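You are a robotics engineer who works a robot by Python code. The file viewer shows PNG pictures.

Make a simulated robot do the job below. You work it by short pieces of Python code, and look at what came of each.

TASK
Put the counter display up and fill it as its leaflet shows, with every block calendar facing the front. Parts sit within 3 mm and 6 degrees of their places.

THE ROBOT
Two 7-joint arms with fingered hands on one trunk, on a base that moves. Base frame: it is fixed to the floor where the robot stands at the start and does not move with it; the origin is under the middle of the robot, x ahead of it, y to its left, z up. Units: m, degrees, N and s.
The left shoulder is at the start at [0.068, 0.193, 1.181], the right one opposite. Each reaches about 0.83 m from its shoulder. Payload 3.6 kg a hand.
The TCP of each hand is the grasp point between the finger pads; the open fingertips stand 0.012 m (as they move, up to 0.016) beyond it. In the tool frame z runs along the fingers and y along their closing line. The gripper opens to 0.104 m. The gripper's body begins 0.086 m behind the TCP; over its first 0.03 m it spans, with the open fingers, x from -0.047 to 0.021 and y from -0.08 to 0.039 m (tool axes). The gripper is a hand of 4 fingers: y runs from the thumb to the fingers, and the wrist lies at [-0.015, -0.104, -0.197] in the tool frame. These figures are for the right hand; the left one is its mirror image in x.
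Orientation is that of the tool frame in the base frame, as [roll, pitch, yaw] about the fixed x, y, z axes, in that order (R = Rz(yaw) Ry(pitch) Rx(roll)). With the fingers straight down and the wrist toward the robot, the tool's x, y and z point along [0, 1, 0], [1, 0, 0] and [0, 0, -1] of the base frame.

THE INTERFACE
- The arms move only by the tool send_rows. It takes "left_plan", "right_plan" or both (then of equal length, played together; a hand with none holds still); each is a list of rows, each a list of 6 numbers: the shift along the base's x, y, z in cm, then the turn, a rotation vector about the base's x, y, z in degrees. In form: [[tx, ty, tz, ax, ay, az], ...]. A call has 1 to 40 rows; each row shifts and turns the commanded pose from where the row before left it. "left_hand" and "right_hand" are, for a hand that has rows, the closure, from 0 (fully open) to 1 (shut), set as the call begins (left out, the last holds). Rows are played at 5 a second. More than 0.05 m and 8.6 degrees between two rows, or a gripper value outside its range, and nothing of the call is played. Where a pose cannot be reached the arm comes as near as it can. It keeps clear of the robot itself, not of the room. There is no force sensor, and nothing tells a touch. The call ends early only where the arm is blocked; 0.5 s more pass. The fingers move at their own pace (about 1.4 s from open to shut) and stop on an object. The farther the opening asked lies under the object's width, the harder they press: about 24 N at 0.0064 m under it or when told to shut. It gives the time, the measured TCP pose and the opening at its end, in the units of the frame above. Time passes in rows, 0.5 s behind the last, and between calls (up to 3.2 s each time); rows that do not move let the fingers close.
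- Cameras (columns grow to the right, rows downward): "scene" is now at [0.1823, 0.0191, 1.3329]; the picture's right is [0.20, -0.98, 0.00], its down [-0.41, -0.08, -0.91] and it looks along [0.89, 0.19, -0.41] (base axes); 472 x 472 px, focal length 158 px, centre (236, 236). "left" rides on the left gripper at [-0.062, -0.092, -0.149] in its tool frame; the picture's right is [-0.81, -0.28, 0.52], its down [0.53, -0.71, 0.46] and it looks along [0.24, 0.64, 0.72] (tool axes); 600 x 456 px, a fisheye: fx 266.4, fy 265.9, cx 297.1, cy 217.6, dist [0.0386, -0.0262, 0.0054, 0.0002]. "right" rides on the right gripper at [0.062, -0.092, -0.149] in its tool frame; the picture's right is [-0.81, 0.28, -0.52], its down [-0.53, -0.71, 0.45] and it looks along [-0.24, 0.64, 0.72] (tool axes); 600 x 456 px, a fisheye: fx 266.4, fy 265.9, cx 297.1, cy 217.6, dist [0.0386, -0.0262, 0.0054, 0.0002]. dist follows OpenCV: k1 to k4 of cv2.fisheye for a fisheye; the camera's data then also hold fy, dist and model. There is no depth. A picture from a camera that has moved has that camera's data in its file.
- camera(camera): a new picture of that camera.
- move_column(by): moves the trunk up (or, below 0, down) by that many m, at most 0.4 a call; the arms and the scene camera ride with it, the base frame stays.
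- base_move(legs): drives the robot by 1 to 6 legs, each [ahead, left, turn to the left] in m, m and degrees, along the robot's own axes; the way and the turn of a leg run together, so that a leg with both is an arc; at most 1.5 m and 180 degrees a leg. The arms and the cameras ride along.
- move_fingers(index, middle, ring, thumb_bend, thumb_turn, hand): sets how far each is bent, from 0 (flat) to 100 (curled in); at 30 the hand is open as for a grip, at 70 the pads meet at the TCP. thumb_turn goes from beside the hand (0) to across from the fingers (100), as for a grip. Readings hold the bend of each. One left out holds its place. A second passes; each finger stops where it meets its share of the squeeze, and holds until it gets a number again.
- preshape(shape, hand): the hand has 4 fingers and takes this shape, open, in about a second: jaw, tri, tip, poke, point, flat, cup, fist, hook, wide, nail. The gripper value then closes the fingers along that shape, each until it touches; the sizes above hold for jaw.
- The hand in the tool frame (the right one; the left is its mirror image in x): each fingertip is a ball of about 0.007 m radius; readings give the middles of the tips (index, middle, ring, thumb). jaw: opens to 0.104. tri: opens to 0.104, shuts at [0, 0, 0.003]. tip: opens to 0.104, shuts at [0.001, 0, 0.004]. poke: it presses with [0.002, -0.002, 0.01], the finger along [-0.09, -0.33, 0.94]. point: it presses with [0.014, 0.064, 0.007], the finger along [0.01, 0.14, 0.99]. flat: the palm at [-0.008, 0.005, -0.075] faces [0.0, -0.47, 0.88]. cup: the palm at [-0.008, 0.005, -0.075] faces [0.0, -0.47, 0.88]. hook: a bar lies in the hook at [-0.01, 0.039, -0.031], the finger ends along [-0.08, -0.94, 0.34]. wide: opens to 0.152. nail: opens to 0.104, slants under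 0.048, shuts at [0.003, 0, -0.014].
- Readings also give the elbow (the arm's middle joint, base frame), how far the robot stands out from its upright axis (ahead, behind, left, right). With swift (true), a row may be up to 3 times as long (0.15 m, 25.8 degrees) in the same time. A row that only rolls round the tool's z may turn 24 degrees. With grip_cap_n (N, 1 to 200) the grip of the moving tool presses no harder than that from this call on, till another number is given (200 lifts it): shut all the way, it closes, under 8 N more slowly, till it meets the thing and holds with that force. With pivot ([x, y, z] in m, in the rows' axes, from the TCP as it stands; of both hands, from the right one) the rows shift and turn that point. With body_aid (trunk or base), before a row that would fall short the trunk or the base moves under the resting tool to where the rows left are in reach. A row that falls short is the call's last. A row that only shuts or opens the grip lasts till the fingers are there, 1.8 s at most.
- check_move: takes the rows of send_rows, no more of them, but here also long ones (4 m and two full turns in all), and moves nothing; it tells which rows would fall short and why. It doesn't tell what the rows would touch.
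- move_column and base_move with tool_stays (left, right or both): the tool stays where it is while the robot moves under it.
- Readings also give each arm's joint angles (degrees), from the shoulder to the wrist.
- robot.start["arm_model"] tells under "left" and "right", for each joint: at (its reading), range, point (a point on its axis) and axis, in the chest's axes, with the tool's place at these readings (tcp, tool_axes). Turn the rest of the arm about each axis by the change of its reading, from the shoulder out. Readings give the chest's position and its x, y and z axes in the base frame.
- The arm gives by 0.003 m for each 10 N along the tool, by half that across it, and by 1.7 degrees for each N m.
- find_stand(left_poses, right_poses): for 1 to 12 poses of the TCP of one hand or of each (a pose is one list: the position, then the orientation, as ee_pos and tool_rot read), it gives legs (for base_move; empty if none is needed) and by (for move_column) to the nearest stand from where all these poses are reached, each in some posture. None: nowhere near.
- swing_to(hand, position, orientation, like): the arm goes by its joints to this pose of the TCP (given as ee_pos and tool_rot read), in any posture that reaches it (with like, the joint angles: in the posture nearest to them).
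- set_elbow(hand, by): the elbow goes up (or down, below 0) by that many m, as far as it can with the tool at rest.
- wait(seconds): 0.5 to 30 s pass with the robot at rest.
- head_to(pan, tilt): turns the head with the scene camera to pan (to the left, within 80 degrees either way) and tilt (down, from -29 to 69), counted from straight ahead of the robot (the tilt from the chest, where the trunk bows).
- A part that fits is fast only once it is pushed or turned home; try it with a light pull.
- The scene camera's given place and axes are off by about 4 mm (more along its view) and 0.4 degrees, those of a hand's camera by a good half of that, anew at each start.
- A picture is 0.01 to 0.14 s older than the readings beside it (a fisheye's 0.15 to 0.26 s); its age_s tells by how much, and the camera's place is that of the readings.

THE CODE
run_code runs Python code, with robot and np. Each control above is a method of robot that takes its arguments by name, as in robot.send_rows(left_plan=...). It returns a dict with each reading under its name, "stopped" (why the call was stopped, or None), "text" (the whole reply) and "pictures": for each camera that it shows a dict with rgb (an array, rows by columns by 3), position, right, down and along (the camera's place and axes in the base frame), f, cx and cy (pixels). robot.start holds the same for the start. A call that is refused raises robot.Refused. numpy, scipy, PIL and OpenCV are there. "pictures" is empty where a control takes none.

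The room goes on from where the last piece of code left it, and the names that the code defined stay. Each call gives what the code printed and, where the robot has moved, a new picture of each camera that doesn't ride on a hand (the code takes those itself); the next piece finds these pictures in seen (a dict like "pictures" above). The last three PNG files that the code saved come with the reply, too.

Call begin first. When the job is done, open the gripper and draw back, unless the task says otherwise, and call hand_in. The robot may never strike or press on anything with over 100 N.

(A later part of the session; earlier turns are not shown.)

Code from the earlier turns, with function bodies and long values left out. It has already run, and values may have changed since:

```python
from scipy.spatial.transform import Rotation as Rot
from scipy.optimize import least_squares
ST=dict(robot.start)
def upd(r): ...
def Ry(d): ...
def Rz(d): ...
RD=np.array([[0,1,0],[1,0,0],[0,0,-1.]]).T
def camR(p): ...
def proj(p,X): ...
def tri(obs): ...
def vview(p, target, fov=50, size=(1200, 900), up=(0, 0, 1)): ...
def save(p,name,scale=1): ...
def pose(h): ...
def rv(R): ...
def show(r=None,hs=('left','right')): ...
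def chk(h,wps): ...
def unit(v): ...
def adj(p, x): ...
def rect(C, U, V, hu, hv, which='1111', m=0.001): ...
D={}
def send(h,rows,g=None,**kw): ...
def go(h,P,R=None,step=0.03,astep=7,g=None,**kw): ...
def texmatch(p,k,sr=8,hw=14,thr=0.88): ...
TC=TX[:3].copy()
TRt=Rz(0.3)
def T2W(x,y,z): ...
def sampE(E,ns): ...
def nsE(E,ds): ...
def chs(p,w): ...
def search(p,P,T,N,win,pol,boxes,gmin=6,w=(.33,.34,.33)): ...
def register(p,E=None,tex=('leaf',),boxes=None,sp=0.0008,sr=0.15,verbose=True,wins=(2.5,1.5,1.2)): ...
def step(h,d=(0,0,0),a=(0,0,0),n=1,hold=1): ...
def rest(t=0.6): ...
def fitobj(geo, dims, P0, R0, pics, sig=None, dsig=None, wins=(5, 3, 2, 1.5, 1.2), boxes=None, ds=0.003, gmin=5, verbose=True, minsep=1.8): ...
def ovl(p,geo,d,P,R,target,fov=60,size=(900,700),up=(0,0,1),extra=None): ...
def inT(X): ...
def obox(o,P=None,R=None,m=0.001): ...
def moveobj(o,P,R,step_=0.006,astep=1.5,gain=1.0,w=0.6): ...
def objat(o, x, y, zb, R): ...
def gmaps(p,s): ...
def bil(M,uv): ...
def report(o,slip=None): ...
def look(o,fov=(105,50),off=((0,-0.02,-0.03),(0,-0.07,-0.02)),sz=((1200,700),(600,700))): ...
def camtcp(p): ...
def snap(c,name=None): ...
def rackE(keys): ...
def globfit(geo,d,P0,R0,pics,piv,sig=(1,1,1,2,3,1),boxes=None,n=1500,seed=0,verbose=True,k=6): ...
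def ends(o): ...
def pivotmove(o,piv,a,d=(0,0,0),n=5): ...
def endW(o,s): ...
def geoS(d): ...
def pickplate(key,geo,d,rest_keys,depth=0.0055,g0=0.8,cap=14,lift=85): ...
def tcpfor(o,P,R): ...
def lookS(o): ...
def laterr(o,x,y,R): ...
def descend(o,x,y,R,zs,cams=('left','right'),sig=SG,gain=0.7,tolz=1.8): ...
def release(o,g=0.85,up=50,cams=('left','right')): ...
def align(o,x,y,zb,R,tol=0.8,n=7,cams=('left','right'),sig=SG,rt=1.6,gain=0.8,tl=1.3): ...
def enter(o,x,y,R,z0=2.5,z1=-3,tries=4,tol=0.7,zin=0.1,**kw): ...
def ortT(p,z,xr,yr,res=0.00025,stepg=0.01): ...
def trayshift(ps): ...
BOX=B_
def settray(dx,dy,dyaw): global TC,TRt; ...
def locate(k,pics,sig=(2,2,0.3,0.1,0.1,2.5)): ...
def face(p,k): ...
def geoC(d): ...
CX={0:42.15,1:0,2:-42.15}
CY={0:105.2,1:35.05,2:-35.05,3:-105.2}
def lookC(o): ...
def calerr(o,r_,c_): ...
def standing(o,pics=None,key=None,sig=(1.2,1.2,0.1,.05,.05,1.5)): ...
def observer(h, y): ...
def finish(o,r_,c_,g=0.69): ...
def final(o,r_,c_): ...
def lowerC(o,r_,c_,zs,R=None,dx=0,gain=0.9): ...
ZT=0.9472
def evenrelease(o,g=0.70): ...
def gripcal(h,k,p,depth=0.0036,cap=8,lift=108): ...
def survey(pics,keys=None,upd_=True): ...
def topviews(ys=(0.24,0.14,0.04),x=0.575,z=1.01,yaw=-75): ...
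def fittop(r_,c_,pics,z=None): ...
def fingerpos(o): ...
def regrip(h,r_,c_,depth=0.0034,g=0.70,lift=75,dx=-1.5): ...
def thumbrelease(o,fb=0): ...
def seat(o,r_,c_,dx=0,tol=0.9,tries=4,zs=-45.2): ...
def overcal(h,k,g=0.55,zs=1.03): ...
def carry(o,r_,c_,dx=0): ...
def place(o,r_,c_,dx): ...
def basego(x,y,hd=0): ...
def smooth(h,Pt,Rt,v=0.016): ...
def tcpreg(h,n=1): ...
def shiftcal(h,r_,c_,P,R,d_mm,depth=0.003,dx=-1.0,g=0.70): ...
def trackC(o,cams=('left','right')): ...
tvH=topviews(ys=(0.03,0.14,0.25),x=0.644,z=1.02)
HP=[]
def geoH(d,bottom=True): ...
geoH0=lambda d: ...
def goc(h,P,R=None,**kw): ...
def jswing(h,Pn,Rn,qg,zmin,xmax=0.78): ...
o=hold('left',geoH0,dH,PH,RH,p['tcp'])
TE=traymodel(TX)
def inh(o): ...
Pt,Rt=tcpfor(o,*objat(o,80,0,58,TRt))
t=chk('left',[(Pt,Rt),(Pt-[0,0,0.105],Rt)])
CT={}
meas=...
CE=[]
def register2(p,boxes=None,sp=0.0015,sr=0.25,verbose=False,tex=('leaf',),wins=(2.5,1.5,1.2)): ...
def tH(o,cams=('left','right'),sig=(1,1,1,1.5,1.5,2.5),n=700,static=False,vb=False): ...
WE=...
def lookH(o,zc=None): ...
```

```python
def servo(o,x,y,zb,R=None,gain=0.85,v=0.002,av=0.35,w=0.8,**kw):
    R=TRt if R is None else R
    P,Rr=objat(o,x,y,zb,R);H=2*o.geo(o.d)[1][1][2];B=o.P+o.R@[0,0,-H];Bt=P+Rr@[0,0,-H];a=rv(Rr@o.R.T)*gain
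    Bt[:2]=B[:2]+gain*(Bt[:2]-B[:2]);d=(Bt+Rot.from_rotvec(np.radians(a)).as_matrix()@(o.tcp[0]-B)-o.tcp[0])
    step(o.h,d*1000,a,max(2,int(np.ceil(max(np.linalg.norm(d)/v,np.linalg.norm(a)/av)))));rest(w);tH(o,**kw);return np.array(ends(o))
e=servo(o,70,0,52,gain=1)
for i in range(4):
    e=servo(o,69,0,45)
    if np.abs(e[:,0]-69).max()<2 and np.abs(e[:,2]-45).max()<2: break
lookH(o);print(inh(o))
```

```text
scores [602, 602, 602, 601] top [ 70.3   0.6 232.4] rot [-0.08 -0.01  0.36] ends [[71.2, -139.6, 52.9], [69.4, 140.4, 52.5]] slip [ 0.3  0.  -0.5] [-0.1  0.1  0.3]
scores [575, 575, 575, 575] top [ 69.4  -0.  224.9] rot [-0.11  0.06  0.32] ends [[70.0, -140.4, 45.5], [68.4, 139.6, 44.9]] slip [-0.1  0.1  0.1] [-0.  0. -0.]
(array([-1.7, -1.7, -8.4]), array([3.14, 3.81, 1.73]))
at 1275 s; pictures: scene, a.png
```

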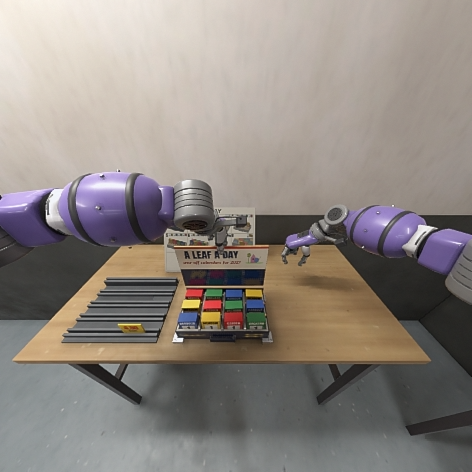

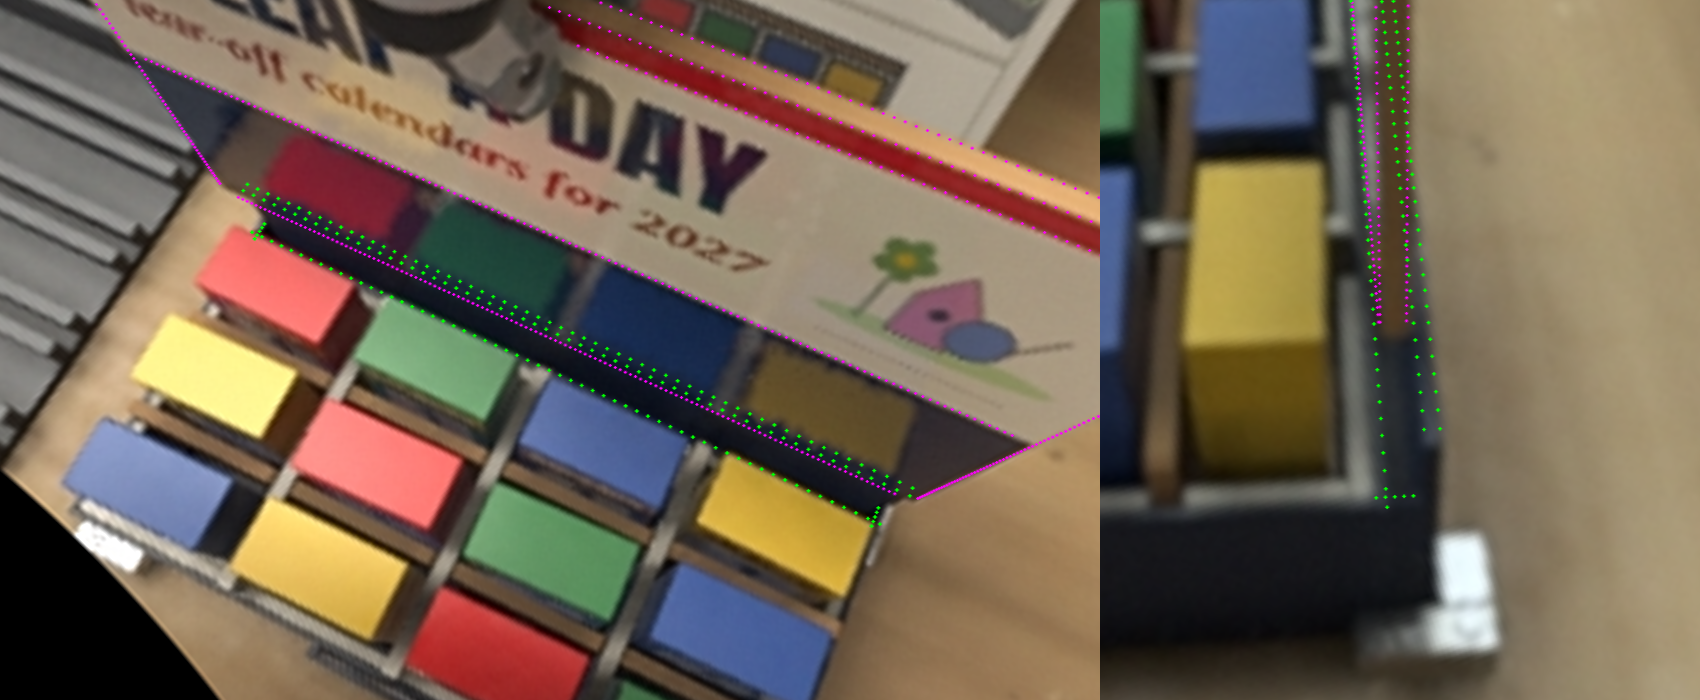

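```python
ok=True
for x_,z_ in[(69,32),(69.5,17),(72.5,12)]:
    e=servo(o,x_,0,z_)
    if np.abs(e[:,0]-x_).max()>3.5 or np.abs(e[:,2]-z_).max()>4: ok=False;print('check');break
lookH(o,0.92);print(inh(o),ok)
```

```text
scores [564, 564, 564, 564] top [ 69.1  -0.  211.7] rot [-0.05 -0.04 -0.15] ends [[68.9, -140.2, 32.2], [69.6, 139.8, 31.9]] slip [-0.3  0.   0.4] [ 0.  -0.1  0. ]
scores [565, 565, 565, 565] top [ 68.9   0.1 196.7] rot [-0.05 -0.06 -0.14] ends [[68.8, -140.0, 17.1], [69.4, 140.0, 16.9]] slip [-0.  -0.1  0. ] [ 0. -0.  0.]
scores [557, 557, 557, 557] top [ 72.8  -0.  190.2] rot [0.04 0.41 0.04] ends [[71.7, -139.9, 10.4], [71.4, 140.1, 10.7]] slip [ 0.5 -0.1 -0.4] [0.  0.5 0.2]
(array([-1.9, -1.6, -8.4]), array([3.24, 4.18, 1.93])) True
at 1282 s; pictures: scene, a.png
```

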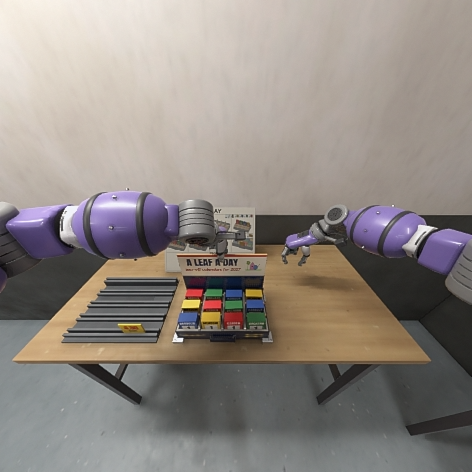

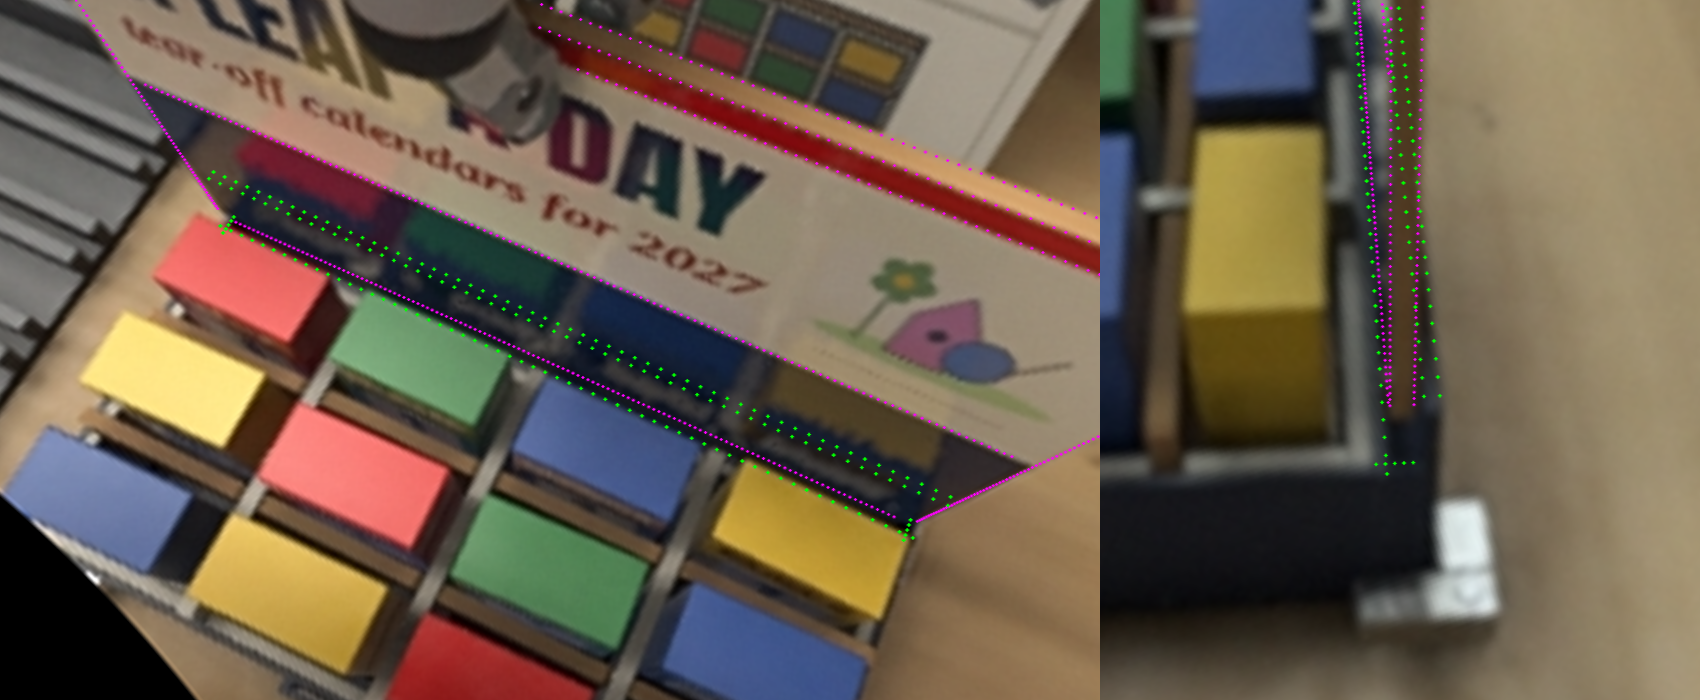

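```python
e=servo(o,72.6,0,4,v=0.0015)
if np.abs(e[:,0]-72.4).max()<1.2 and abs(e[:,1].mean())<1.2 and abs(e[0,2]-e[1,2])<2:
    step('left',(0,0,-4-e[:,2].mean()),n=8);rest();tH(o)
lookH(o,0.91);print(inh(o))
```

```text
scores [587, 587, 587, 587] top [ 73.4   0.1 184.1] rot [0.16 0.71 0.03] ends [[71.2, -139.4, 4.0], [71.1, 140.6, 4.8]] slip [ 0.4 -0.1 -0.5] [ 0.1  0.3 -0. ]
(array([-1.9, -1.2, -7.9]), array([3.33, 4.48, 1.91]))
at 1284 s; pictures: scene, a.png
```

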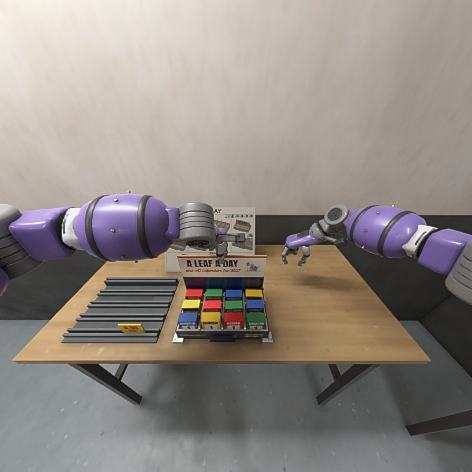

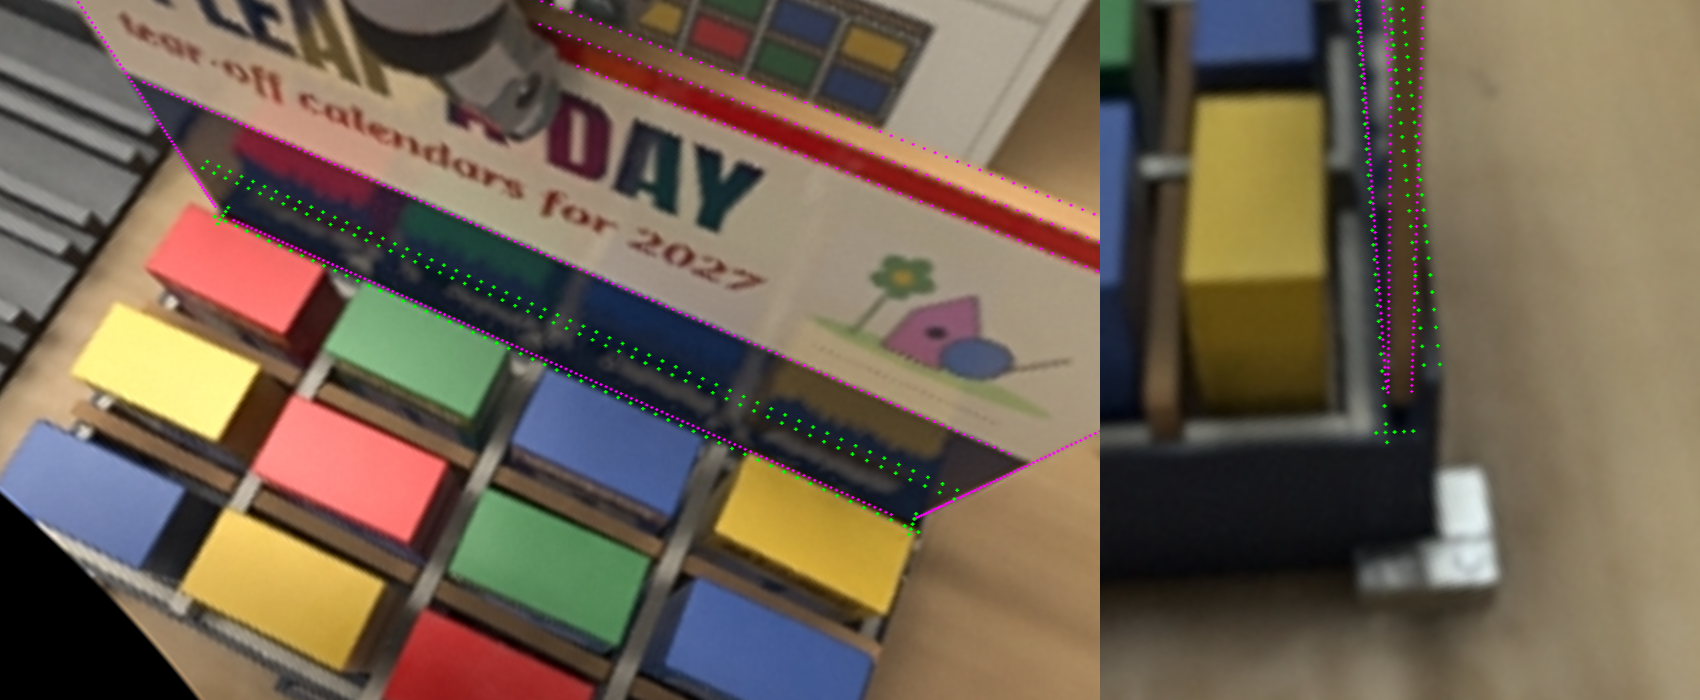

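```python
step('left',(-0.3,-0.4,-8.5),n=9);rest();tH(o);lookH(o,0.91);print(inh(o))
```

```text
scores [579, 579, 579, 579] top [ 72.1  -0.9 176.2] rot [ 0.07  0.23 -0.04] ends [[71.3, -140.6, -3.6], [71.5, 139.4, -3.3]] slip [-0.6  0.1  0.6] [-0.1 -0.5 -0.1]
(array([-1.8, -1.7, -8.5]), array([3.26, 3.99, 1.83]))
at 1287 s; pictures: scene, a.png
```

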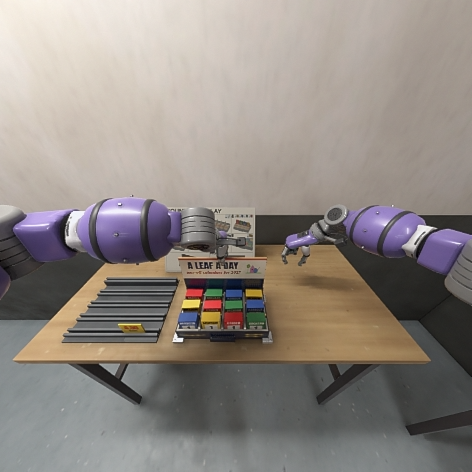

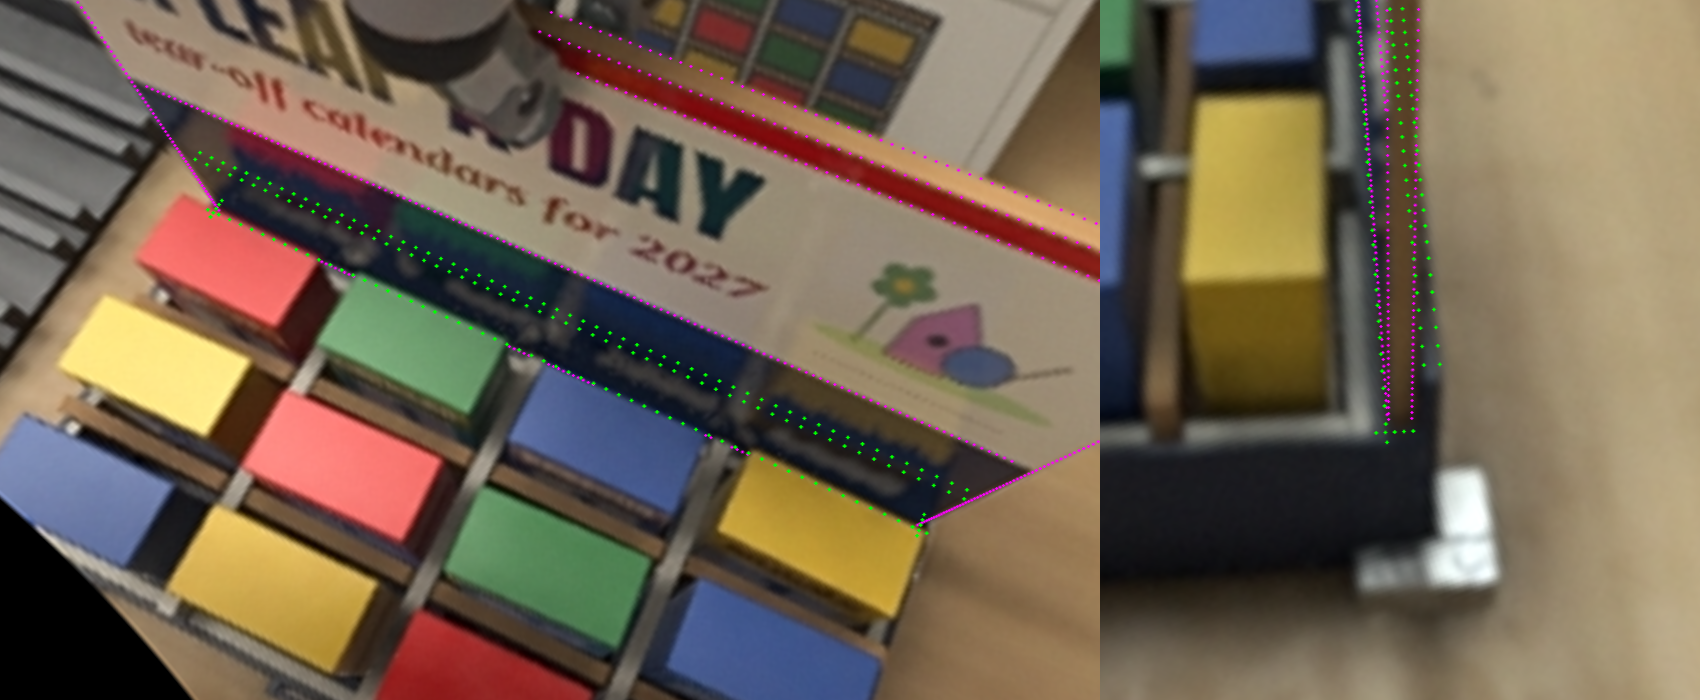

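```python
z0=inh(o)[0][2]
for z_ in [-9,-18,-28,-36,-41]:
    e=servo(o,71.6,0,z_,gain=0.6,sig=(1,1,1,1,1,1),n=400)
    if e[:,2].mean()>z_+2.2 or abs(e[0,2]-e[1,2])>3.5 or inh(o)[0][2]<z0-2: print('resist');break
lookH(o,0.92);print(inh(o))
```

```text
scores [572, 572, 572, 572] top [ 72.3  -0.9 170.7] rot [ 0.05  0.36 -0.07] ends [[71.0, -140.7, -9.1], [71.4, 139.3, -8.8]] slip [ 0.3 -0.1 -0.3] [-0.   0.1 -0. ]
scores [559, 559, 559, 559] top [ 72.1   0.3 161.2] rot [-0.11  0.15  0.13] ends [[71.9, -140.0, -18.2], [71.3, 140.0, -18.8]] slip [ 0.2  0.1 -0.1] [-0.2  0.1 -0.1]
scores [561, 561, 561, 561] top [ 72.    0.1 152. ] rot [-0.06  0.15  0.09] ends [[71.8, -140.2, -27.6], [71.3, 139.8, -27.9]] slip [ 0.  0. -0.] [ 0.1 -0.  -0. ]
scores [554, 554, 554, 554] top [ 71.6   0.  143.9] rot [-0.13 -0.04  0.16] ends [[72.1, -140.4, -35.5], [71.3, 139.6, -36.1]] slip [0.  0.1 0.1] [-0.   0.3  0.1]
scores [583, 583, 583, 583] top [ 72.2   0.4 138.5] rot [-0.55  0.33 -0.21] ends [[70.7, -141.3, -39.9], [71.7, 138.7, -42.5]] slip [ 0.4  0.4 -0.4] [-0.4  0.4 -0.4]
(array([-1.2, -0.9, -7.7]), array([2.65, 4.9 , 1.39]))
at 1297 s; pictures: scene, a.png
```

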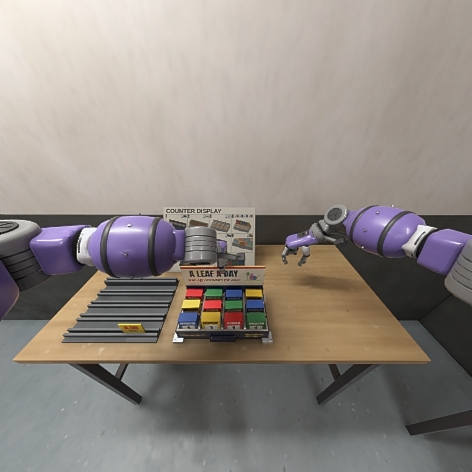

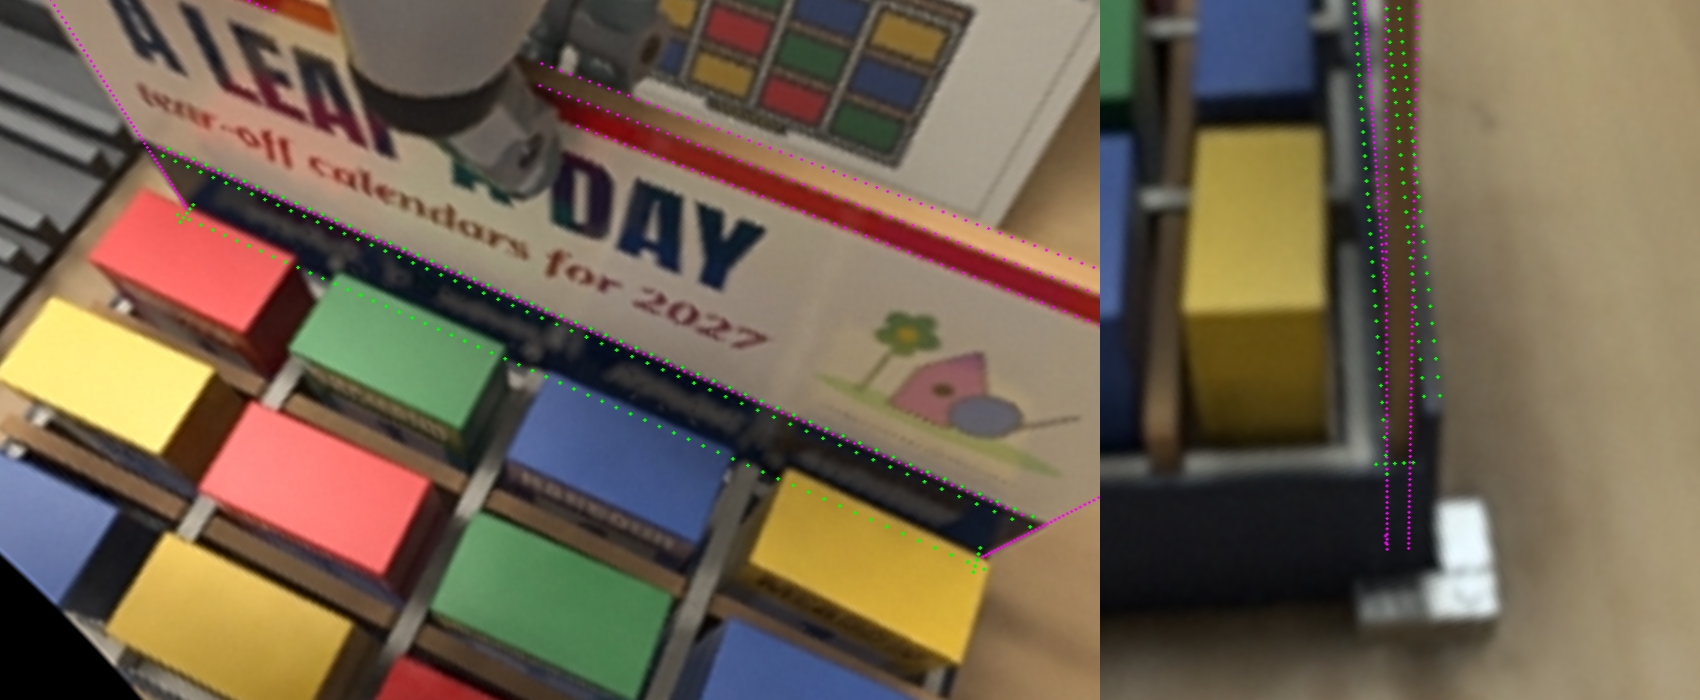

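```python
for s_ in(-1,1): BOX[f'hend{s_}']=(T2W(0.072,s_*0.1438,TC[2]-0.025),TRt,(0.0075,0.0016,0.025))
BOX['hfront']=(T2W(0.0667,0,TC[2]-0.025),TRt,(0.0016,0.145,0.025))
tH(o,sig=(1,1,1,1,1,1),n=400)
e=servo(o,71.8,0,-44,gain=0.7,sig=(1,1,1,1,1,1),n=400);print(inh(o),inT(o.tcp[0]))
for i in range(2):
    step('left',(0,0,-1.8),n=3);rest();tH(o,sig=(1,1,1,1,1,1),n=400);print(inh(o),inT(o.tcp[0]))
lookH(o,0.95)
```

```text
scores [600, 600, 600, 600] top [ 72.2   0.4 138.5] rot [-0.56  0.32 -0.2 ] ends [[70.7, -141.3, -39.8], [71.7, 138.7, -42.5]] slip [-0.   0.1  0. ] [-0. -0. -0.]
scores [599, 599, 599, 599] top [ 72.1   0.7 135.7] rot [-0.5   0.29 -0.24] ends [[70.6, -140.8, -42.8], [71.8, 139.2, -45.3]] slip [-0.   0.1 -0.1] [-0.7 -0.1  0.2]
(array([-1. , -1. , -7.7]), array([1.92, 4.82, 1.61])) [ 73.7519   1.4196 128.0408]
scores [601, 600, 600, 600] top [ 71.2  -0.7 133.5] rot [ 0.14 -0.08 -0.2 ] ends [[71.0, -140.2, -46.6], [72.0, 139.8, -45.9]] slip [-0.1 -0.5  0. ] [ 0.6 -0.4  0. ]
(array([-1.5, -1. , -7.7]), array([2.57, 4.45, 1.62])) [ 72.9044   0.4455 125.8302]
scores [598, 597, 597, 596] top [ 71.5  -0.9 133.3] rot [ 0.31  0.02 -0.13] ends [[71.1, -139.9, -47.1], [71.8, 140.1, -45.6]] slip [-0.1 -0.1  0.5] [0.2 0.1 0.1]
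(array([-1.7, -1.1, -8.2]), array([2.75, 4.58, 1.71])) [ 73.3279   0.3961 125.2101]
at 1301 s; pictures: scene, a.png
```

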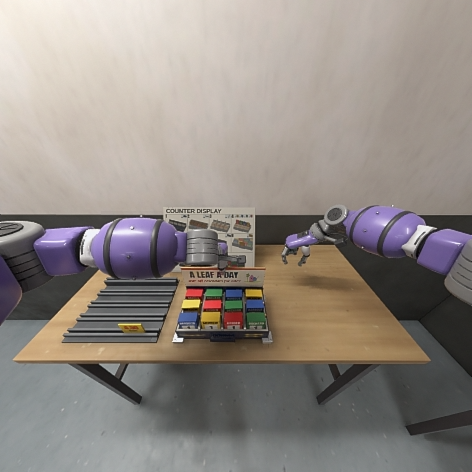

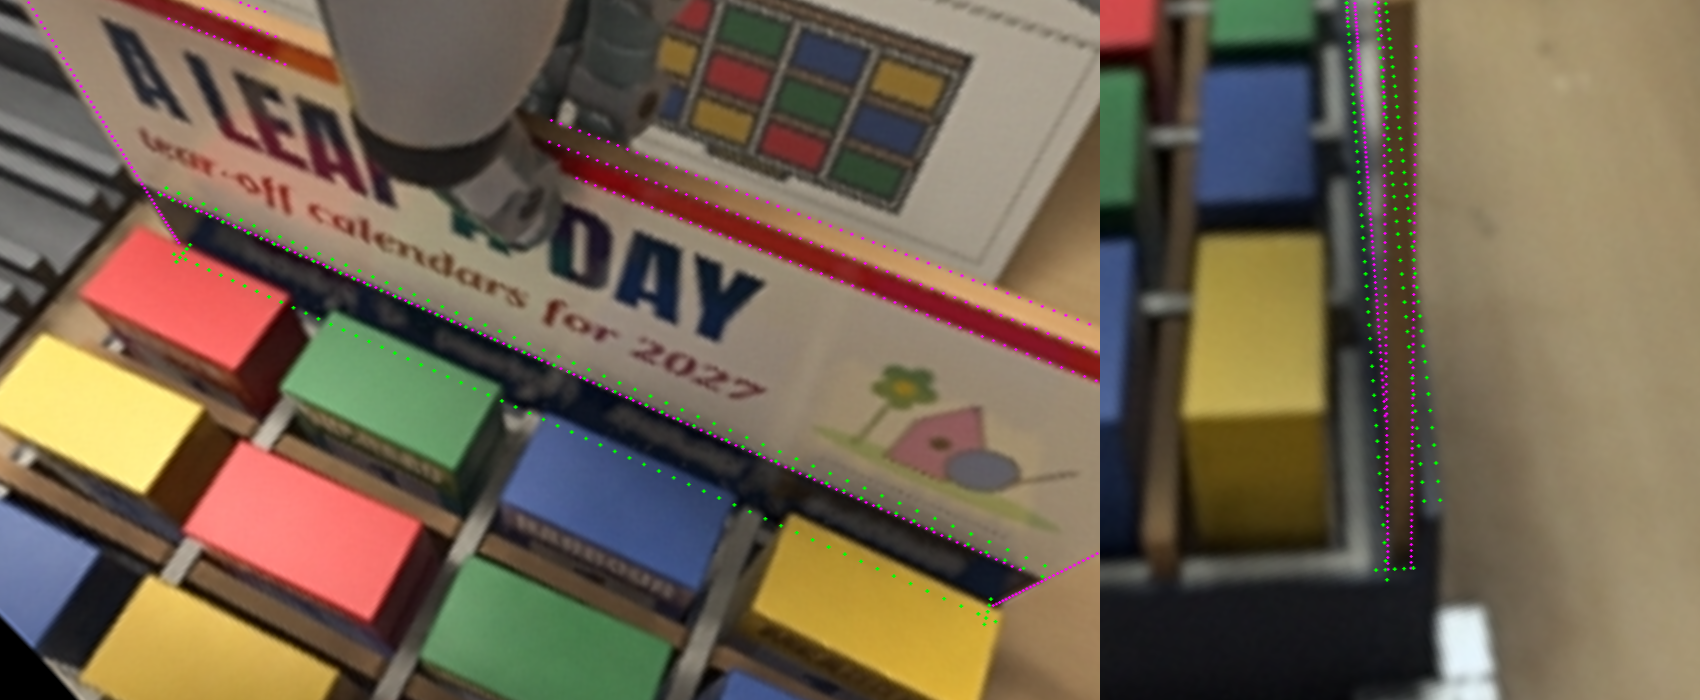

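```python
step('left',(0.3,0,0.8),n=2);rest()
send('left',[[0]*6],g=0.75);rest();print(ST['left_fingertips'])
tH(o,static=True,sig=(1,1,1,0.5,1.5,0.5),n=400)
step('left',(0,0,25),n=5);step('left',(0,0,25),n=3);rest();tH(o,static=True,sig=(1,1,1,0.5,1.5,0.5),n=400,vb=True)
OH=o;BOX['hdr']=obox(o,m=0);lookH(o,0.97);show()
```

```text
[[-0.0092, 0.0199, 0.0043], [0.0083, 0.0203, 0.0043], [0.0249, -0.0062, -0.0563], [-0.0002, -0.0209, 0.0026]]
scores [585, 585, 585, 585] top [ 72.8  -1.1 133.4] rot [ 0.37  0.53 -0.08] ends [[71.0, -140.0, -47.2], [71.4, 140.0, -45.4]] slip [ 1.3 -0.4  0.1] [0.  0.5 0. ]
reg2 left 182 0.23 272 0.21 tex 79 dTCP [ 0.73 -0.36  0.44] [-0.03 -0.03 -0.05]
reg2 right 220 0.18 256 0.37 tex 117 dTCP [-0.91  1.33  0.11] [-0.03  0.07  0.  ]
scores [580, 580, 580, 579] fit n,med [(338, 0.19), (283, 0.32)]
top [ 72.6  -1.1 133.1] rot [ 0.48  0.43 -0.01] ends [[71.2, -139.6, -47.8], [71.3, 140.4, -45.4]] slip [ -0.6  -0.5 -50.6] [ 0.1 -0.1  0.1]
left [0.6456 0.1444 1.0831] rot [-2.4 -4.5 -1.7] w 0.0276 q [104.4, 35.5, -94.6, 115.7, 47.9, -77.4, 85.2] el [0.45 0.45 1.29]
right [ 0.7187 -0.1156  0.9992] rot [-0.   0.4 71.7] w 0.0361 q [96.1, 42.8, -95.3, 61.9, 123.7, -59.0, -64.8] el [ 0.42 -0.29  1.25]
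base [0.153  0.0969 0.2   ] chest [0.1594 0.0981 1.2922] t 1307.9
at 1308 s; pictures: scene, a.png
```

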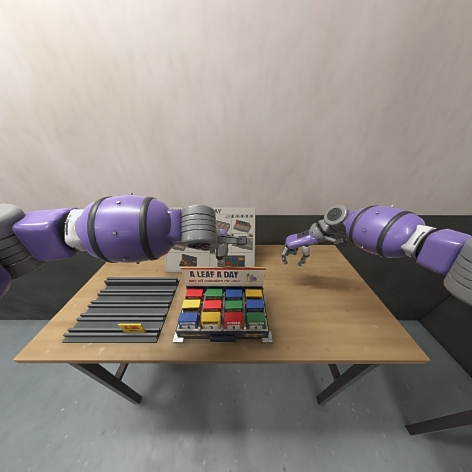

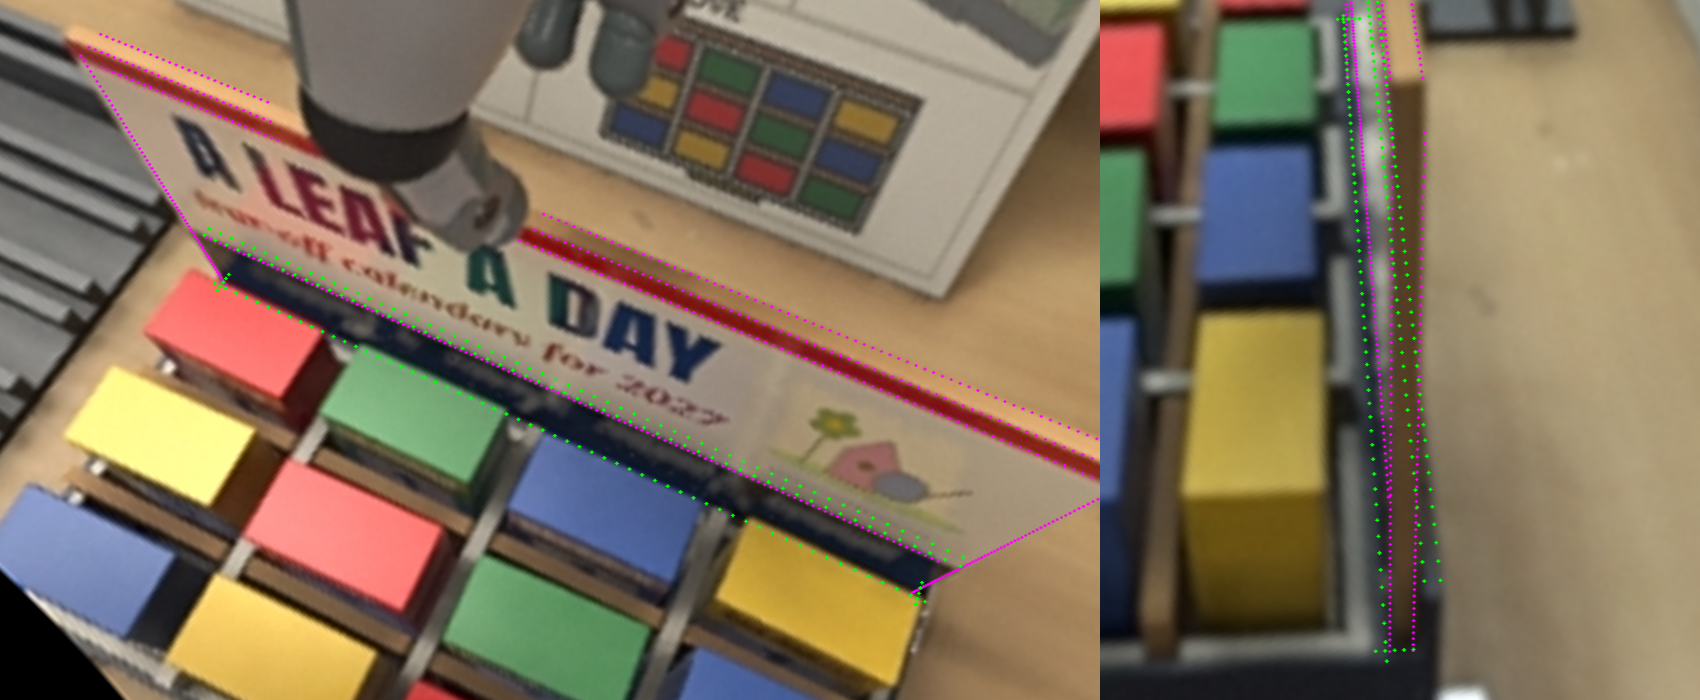

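```python
step('left',(0,0,25),n=2);goc('right',[0.62,-0.17,1.05],Rz(55)@RD)
goc('left',[0.62,0.33,1.11],RD)
basego(0.07,0.15)
upd(robot.preshape(shape='tip',hand='left'));send('left',[[0]*6],g=0.75)
TP=[]
def view(h,P_,R_,lst):
    t=chk(h,[(np.array(P_),R_)])
    if not t.startswith('every'): print(h,P_,t[:150]);return
    go(h,P_,R_);rest();lst.append(register2(snap(h),verbose=True));print('   cam',np.round(lst[-1]['position'],3))
view('left',[0.56,0.33,1.0],Rz(-60)@RD,TP)
view('left',[0.56,0.20,1.0],Rz(-70)@Ry(10)@RD,TP)
view('left',[0.50,0.25,0.99],Rz(-30)@RD,TP)
view('left',[0.58,0.45,1.0],Rz(-45)@RD,TP)
view('left',[0.50,0.50,0.97],Rz(0)@RD,TP)
view('right',[0.56,-0.06,1.0],Rz(70)@RD,TP)
view('right',[0.47,0.0,0.96],Rz(45)@RD,TP)
PK=T2W(-0.072,0,0.885)
ims=[vview(TP[i],PK,24,(800,560))['rgb'] for i in (0,1,2,-2,-1)]+[vview(TP[4],D['tag'][:3]-[0,0,0.025],30,(800,560))['rgb']]
save(np.vstack([np.hstack(ims[:2]),np.hstack(ims[2:4]),np.hstack(ims[4:6])]),'a');show()
```

```text
base [0.0694 0.1491 0.    ] None
reg2 left 199 0.12 261 0.22 tex 56 dTCP [-0.44 -0.79  0.25] [ 0.03  0.25 -0.11]
   cam [0.457 0.382 1.151]
reg2 left 166 0.17 214 0.24 tex 12 dTCP [-0.94 -1.01  0.1 ] [ 0.15  0.21 -0.05]
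   cam [0.475 0.239 1.164]
reg2 left 175 0.11 223 0.22 tex 85 dTCP [-1.62 -0.67  0.19] [ 0.05  0.06 -0.08]
   cam [0.386 0.243 1.142]
reg2 left 221 0.15 270 0.22 tex 132 dTCP [-0.39  0.27 -0.24] [-0.02  0.11 -0.14]
   cam [0.467 0.474 1.149]
reg2 left 123 0.12 109 0.19 tex 43 dTCP [1.52 2.22 0.36] [-0.14  0.07 -0.31]
   cam [0.407 0.439 1.122]
reg2 right 182 0.16 257 0.39 tex 68 dTCP [-1.36  1.69  0.43] [ 0.02 -0.12 -0.12]
   cam [ 0.469 -0.127  1.146]
reg2 right 164 0.23 204 0.41 tex 80 dTCP [-2.65  1.1   0.41] [-0.07  0.02 -0.22]
   cam [ 0.358 -0.021  1.11 ]
left [0.4998 0.4995 0.9706] rot [0.1 0.1 0.2] w 0.0254 q [97.6, 82.8, -106.9, 116.4, 47.7, -43.2, 53.7] el [0.16 0.65 1.27]
right [0.4703 0.0012 0.9609] rot [-0.2  0.  45.5] w 0.0361 q [97.7, 63.3, -109.5, 122.8, 56.2, -36.7, 28.1] el [ 0.26 -0.31  1.26]
base [0.0691 0.1492 0.    ] chest [0.0756 0.1503 1.2917] t 1332.9
at 1333 s; pictures: scene, a.png
```

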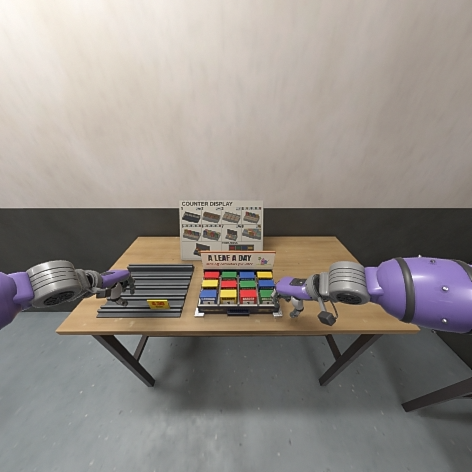

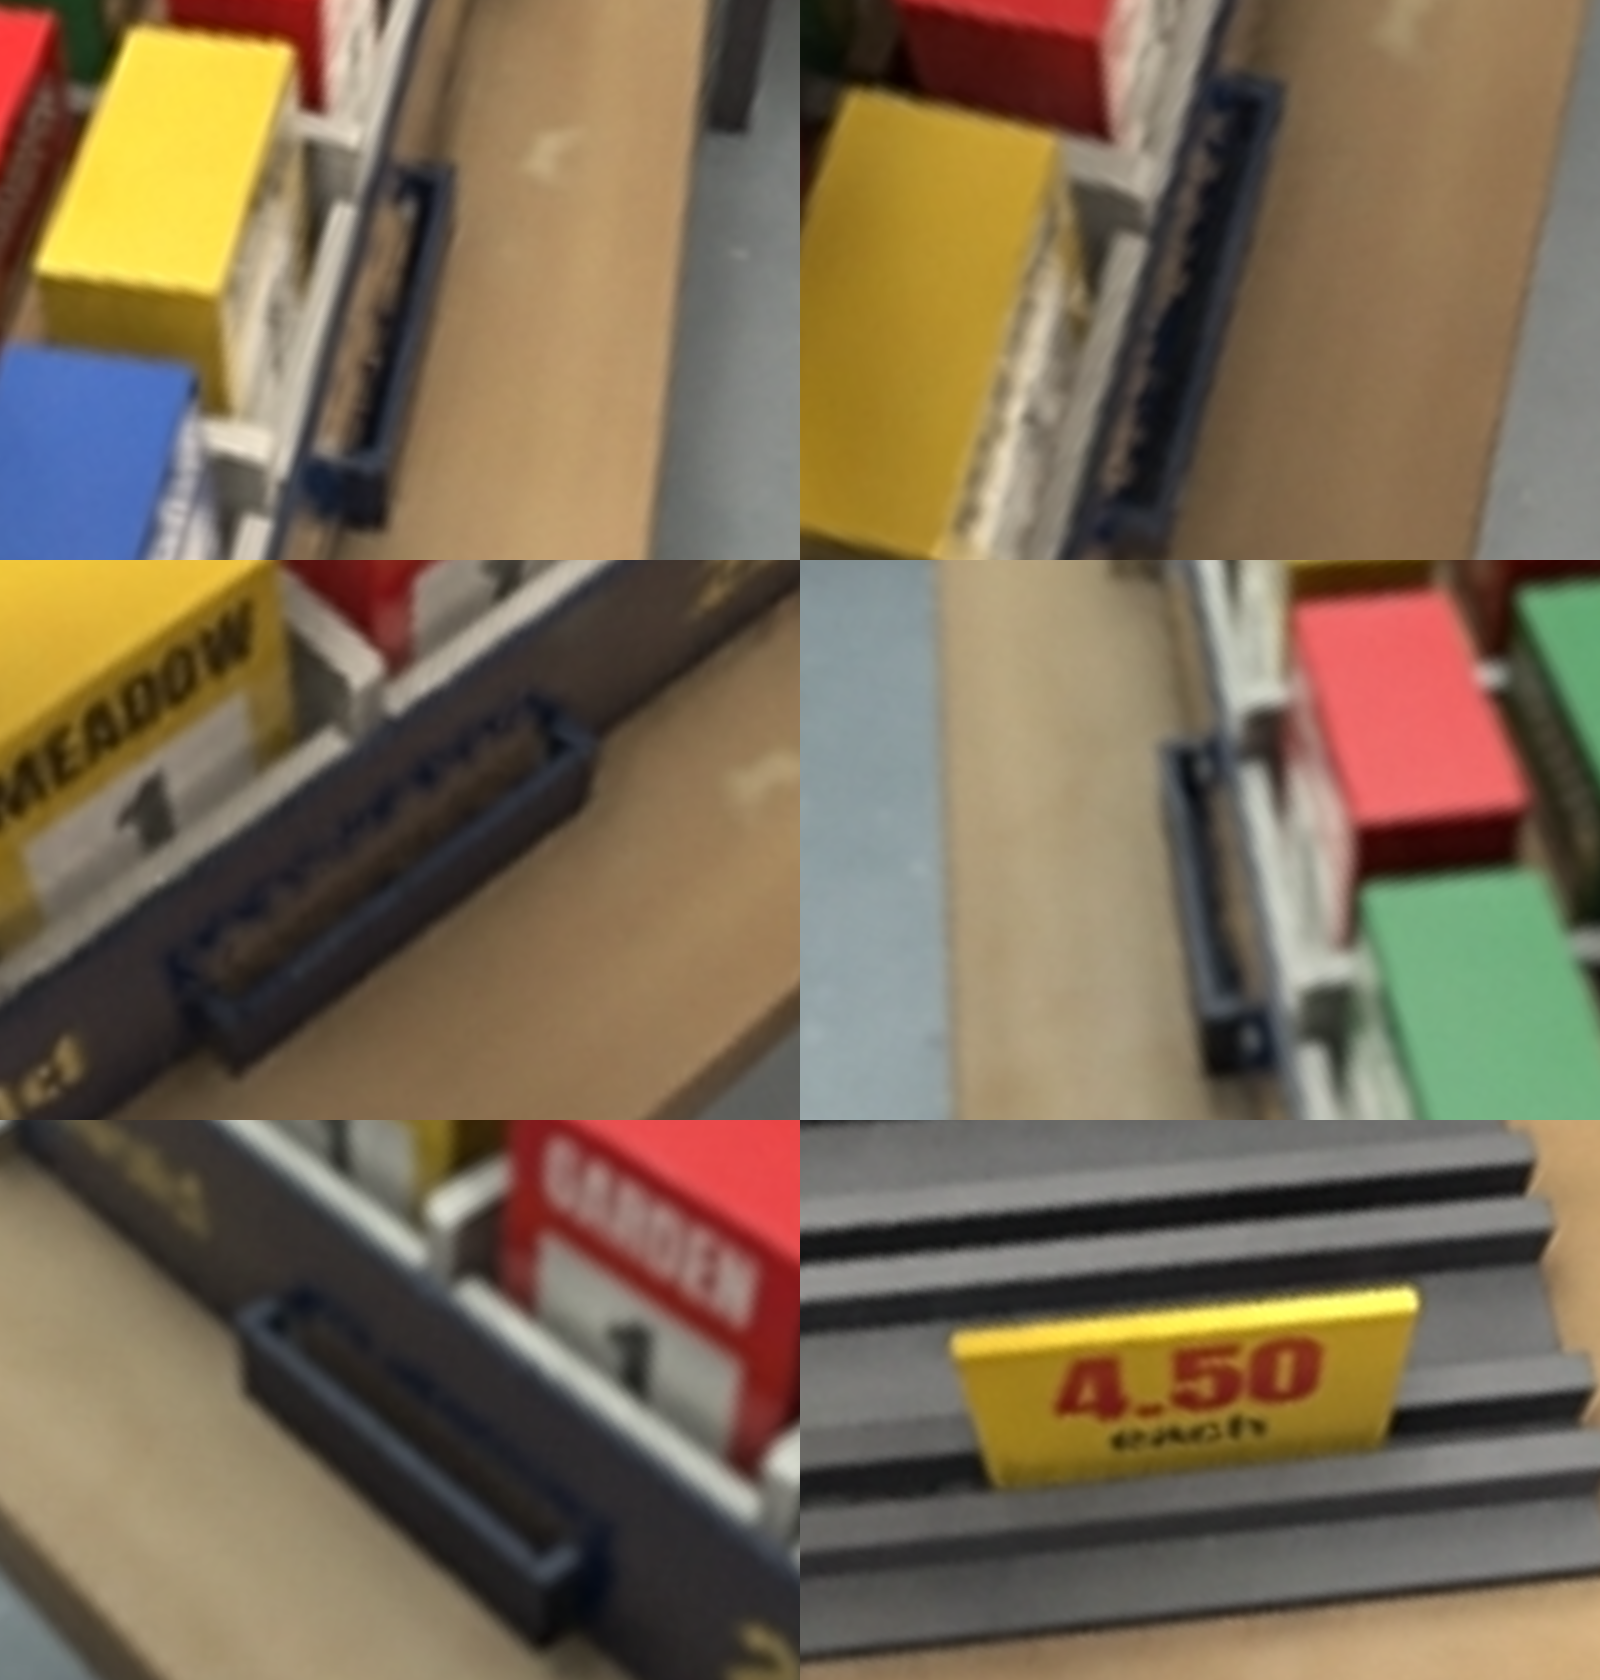

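```python
V={i:vview(TP[i],PK,24,(800,560)) for i in (0,1,2,-2,-1)}
for nm,obs in{'FR top':[(0,(451,170)),(2,(598,182)),(-2,(403,462)),(-1,(545,470)),(1,(483,88))],'FL top':[(0,(388,478)),(2,(228,480)),(-2,(362,188)),(-1,(238,202))],'FL bot':[(0,(384,524)),(2,(238,518)),(-1,(246,272))],'FR bot':[(2,(590,222)),(-2,(407,512)),(-1,(543,528))]}.items():
    X,r=tri([(V[i],np.array(u,float)) for i,u in obs]);print(nm,np.round(inT(X),1),r)
def geoP(d):
    xo,xi,yo,yi,h=d;v=lambda *a:np.array(a,float);c=0.002;E=[]
    E+=[(v(-xo,-yo+c,0),v(-xo,yo-c,0),v(-1,0,0)),(v(-xi,-yi+c,0),v(-xi,yi-c,0),v(1,0,0)),(v(-xo,-yo+c,-h),v(-xo,yo-c,-h),v(-1,0,-1))]
    for s in(-1,1): E+=[(v(-xo+.001,s*yo,0),v(-0.002,s*yo,0),v(0,s,0)),(v(-xi+.001,s*yi,0),v(-0.002,s*yi,0),v(0,-s,0)),(v(-xo,s*yo,-c),v(-xo,s*yo,-h+c),v(-1,s,0))]
    return E,((-xo/2,0,-h/2),(xo/2,yo,h/2))
P_,R_,dP=fitobj(geoP,[0.0105,0.0075,0.040,0.037,0.023],T2W(-0.0682,0,0.885),TRt,[TP[i] for i in (0,1,2,3,-2,-1)],sig=[1e-6,.001,.003,.01,.01,.01],dsig=[.002,.002,.002,.002,.004],wins=(2,1.5,1.2,1),ds=0.0015,minsep=1.0,gmin=4)
print(np.round(inT(P_),1),P_,dP*1000);PP=P_
ims=[ovl(TP[i],geoP,dP,P_,R_,PK,20,(800,560)) for i in (1,2,-2,-1)]
save(np.vstack([np.hstack(ims[:2]),np.hstack(ims[2:4])]),'a')
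def geoT(d,bottom=True):
    t,hl,H=d;v=lambda *a:np.array(a,float);c=0.003;E=[]
    for s in(-1,1):
        E.append((v(s*t/2,-hl+c,0),v(s*t/2,hl-c,0),v(s,0,1)))
        if bottom:E.append((v(s*t/2,-hl+c,-H),v(s*t/2,hl-c,-H),v(s,0,-1)))
        for e in(-1,1):E.append((v(s*t/2,e*hl,-c),v(s*t/2,e*hl,-H+(c if bottom else 0.02)),v(s,e,0)))
    return E,((0,0,-H/2),(t/2,hl,H/2))
geoT0=lambda d:geoT(d,False)
PT,RT,dT=fitobj(geoT0,[0.004,0.035,0.06],np.array(D['tag'][:3]),Rz(0.44),[TP[3],TP[4]]+HP,sig=[.002,.002,.002,.3,1,1],dsig=[.001,.001,1e-6],wins=(2,1.5,1.2),ds=0.002)
print(PT,rv(RT),dT*1000)
save(np.hstack([ovl(TP[i],geoT0,dT,PT,RT,PT-[0,0,0.02],26,(800,600)) for i in (3,4)]),'b')
```

```text
FR top [-76.1 -40.2 -31. ] [[2.7, 0.0], [-2.7, 4.0], [0.4, -0.3], [3.2, -1.3], [-0.0, -2.8]]
FL top [-76.4  39.8 -31.7] [[-3.3, -0.2], [-2.8, -5.0], [-3.4, -1.4], [-1.9, 4.9]]
FL bot [-76.3  38.9 -48. ] [[1.6, 2.0], [-0.9, -4.4], [-1.2, 0.7]]
FR bot [-75.9 -41.1 -44.9] [[1.0, 4.0], [-1.8, 0.2], [5.4, -3.5]]
fit n,med [(129, 0.22), (131, 0.16), (123, 0.16), (128, 0.18), (122, 0.21), (117, 0.08)]
[-68.2   0.1 -24.3] [0.504  0.1429 0.8832] [ 8.368   5.9668 40.4171 37.0141 24.4379]
fit n,med [(86, 0.26), (100, 0.18), (95, 0.14), (119, 0.15), (0, None), (73, 0.35), (0, None), (87, 0.14), (110, 0.09)]
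[0.5159 0.4287 0.9269] [0.2297 0.2476 0.2761] [ 4.0104 34.7017 60.    ]
at 1333 s; pictures: a.png, b.png
```

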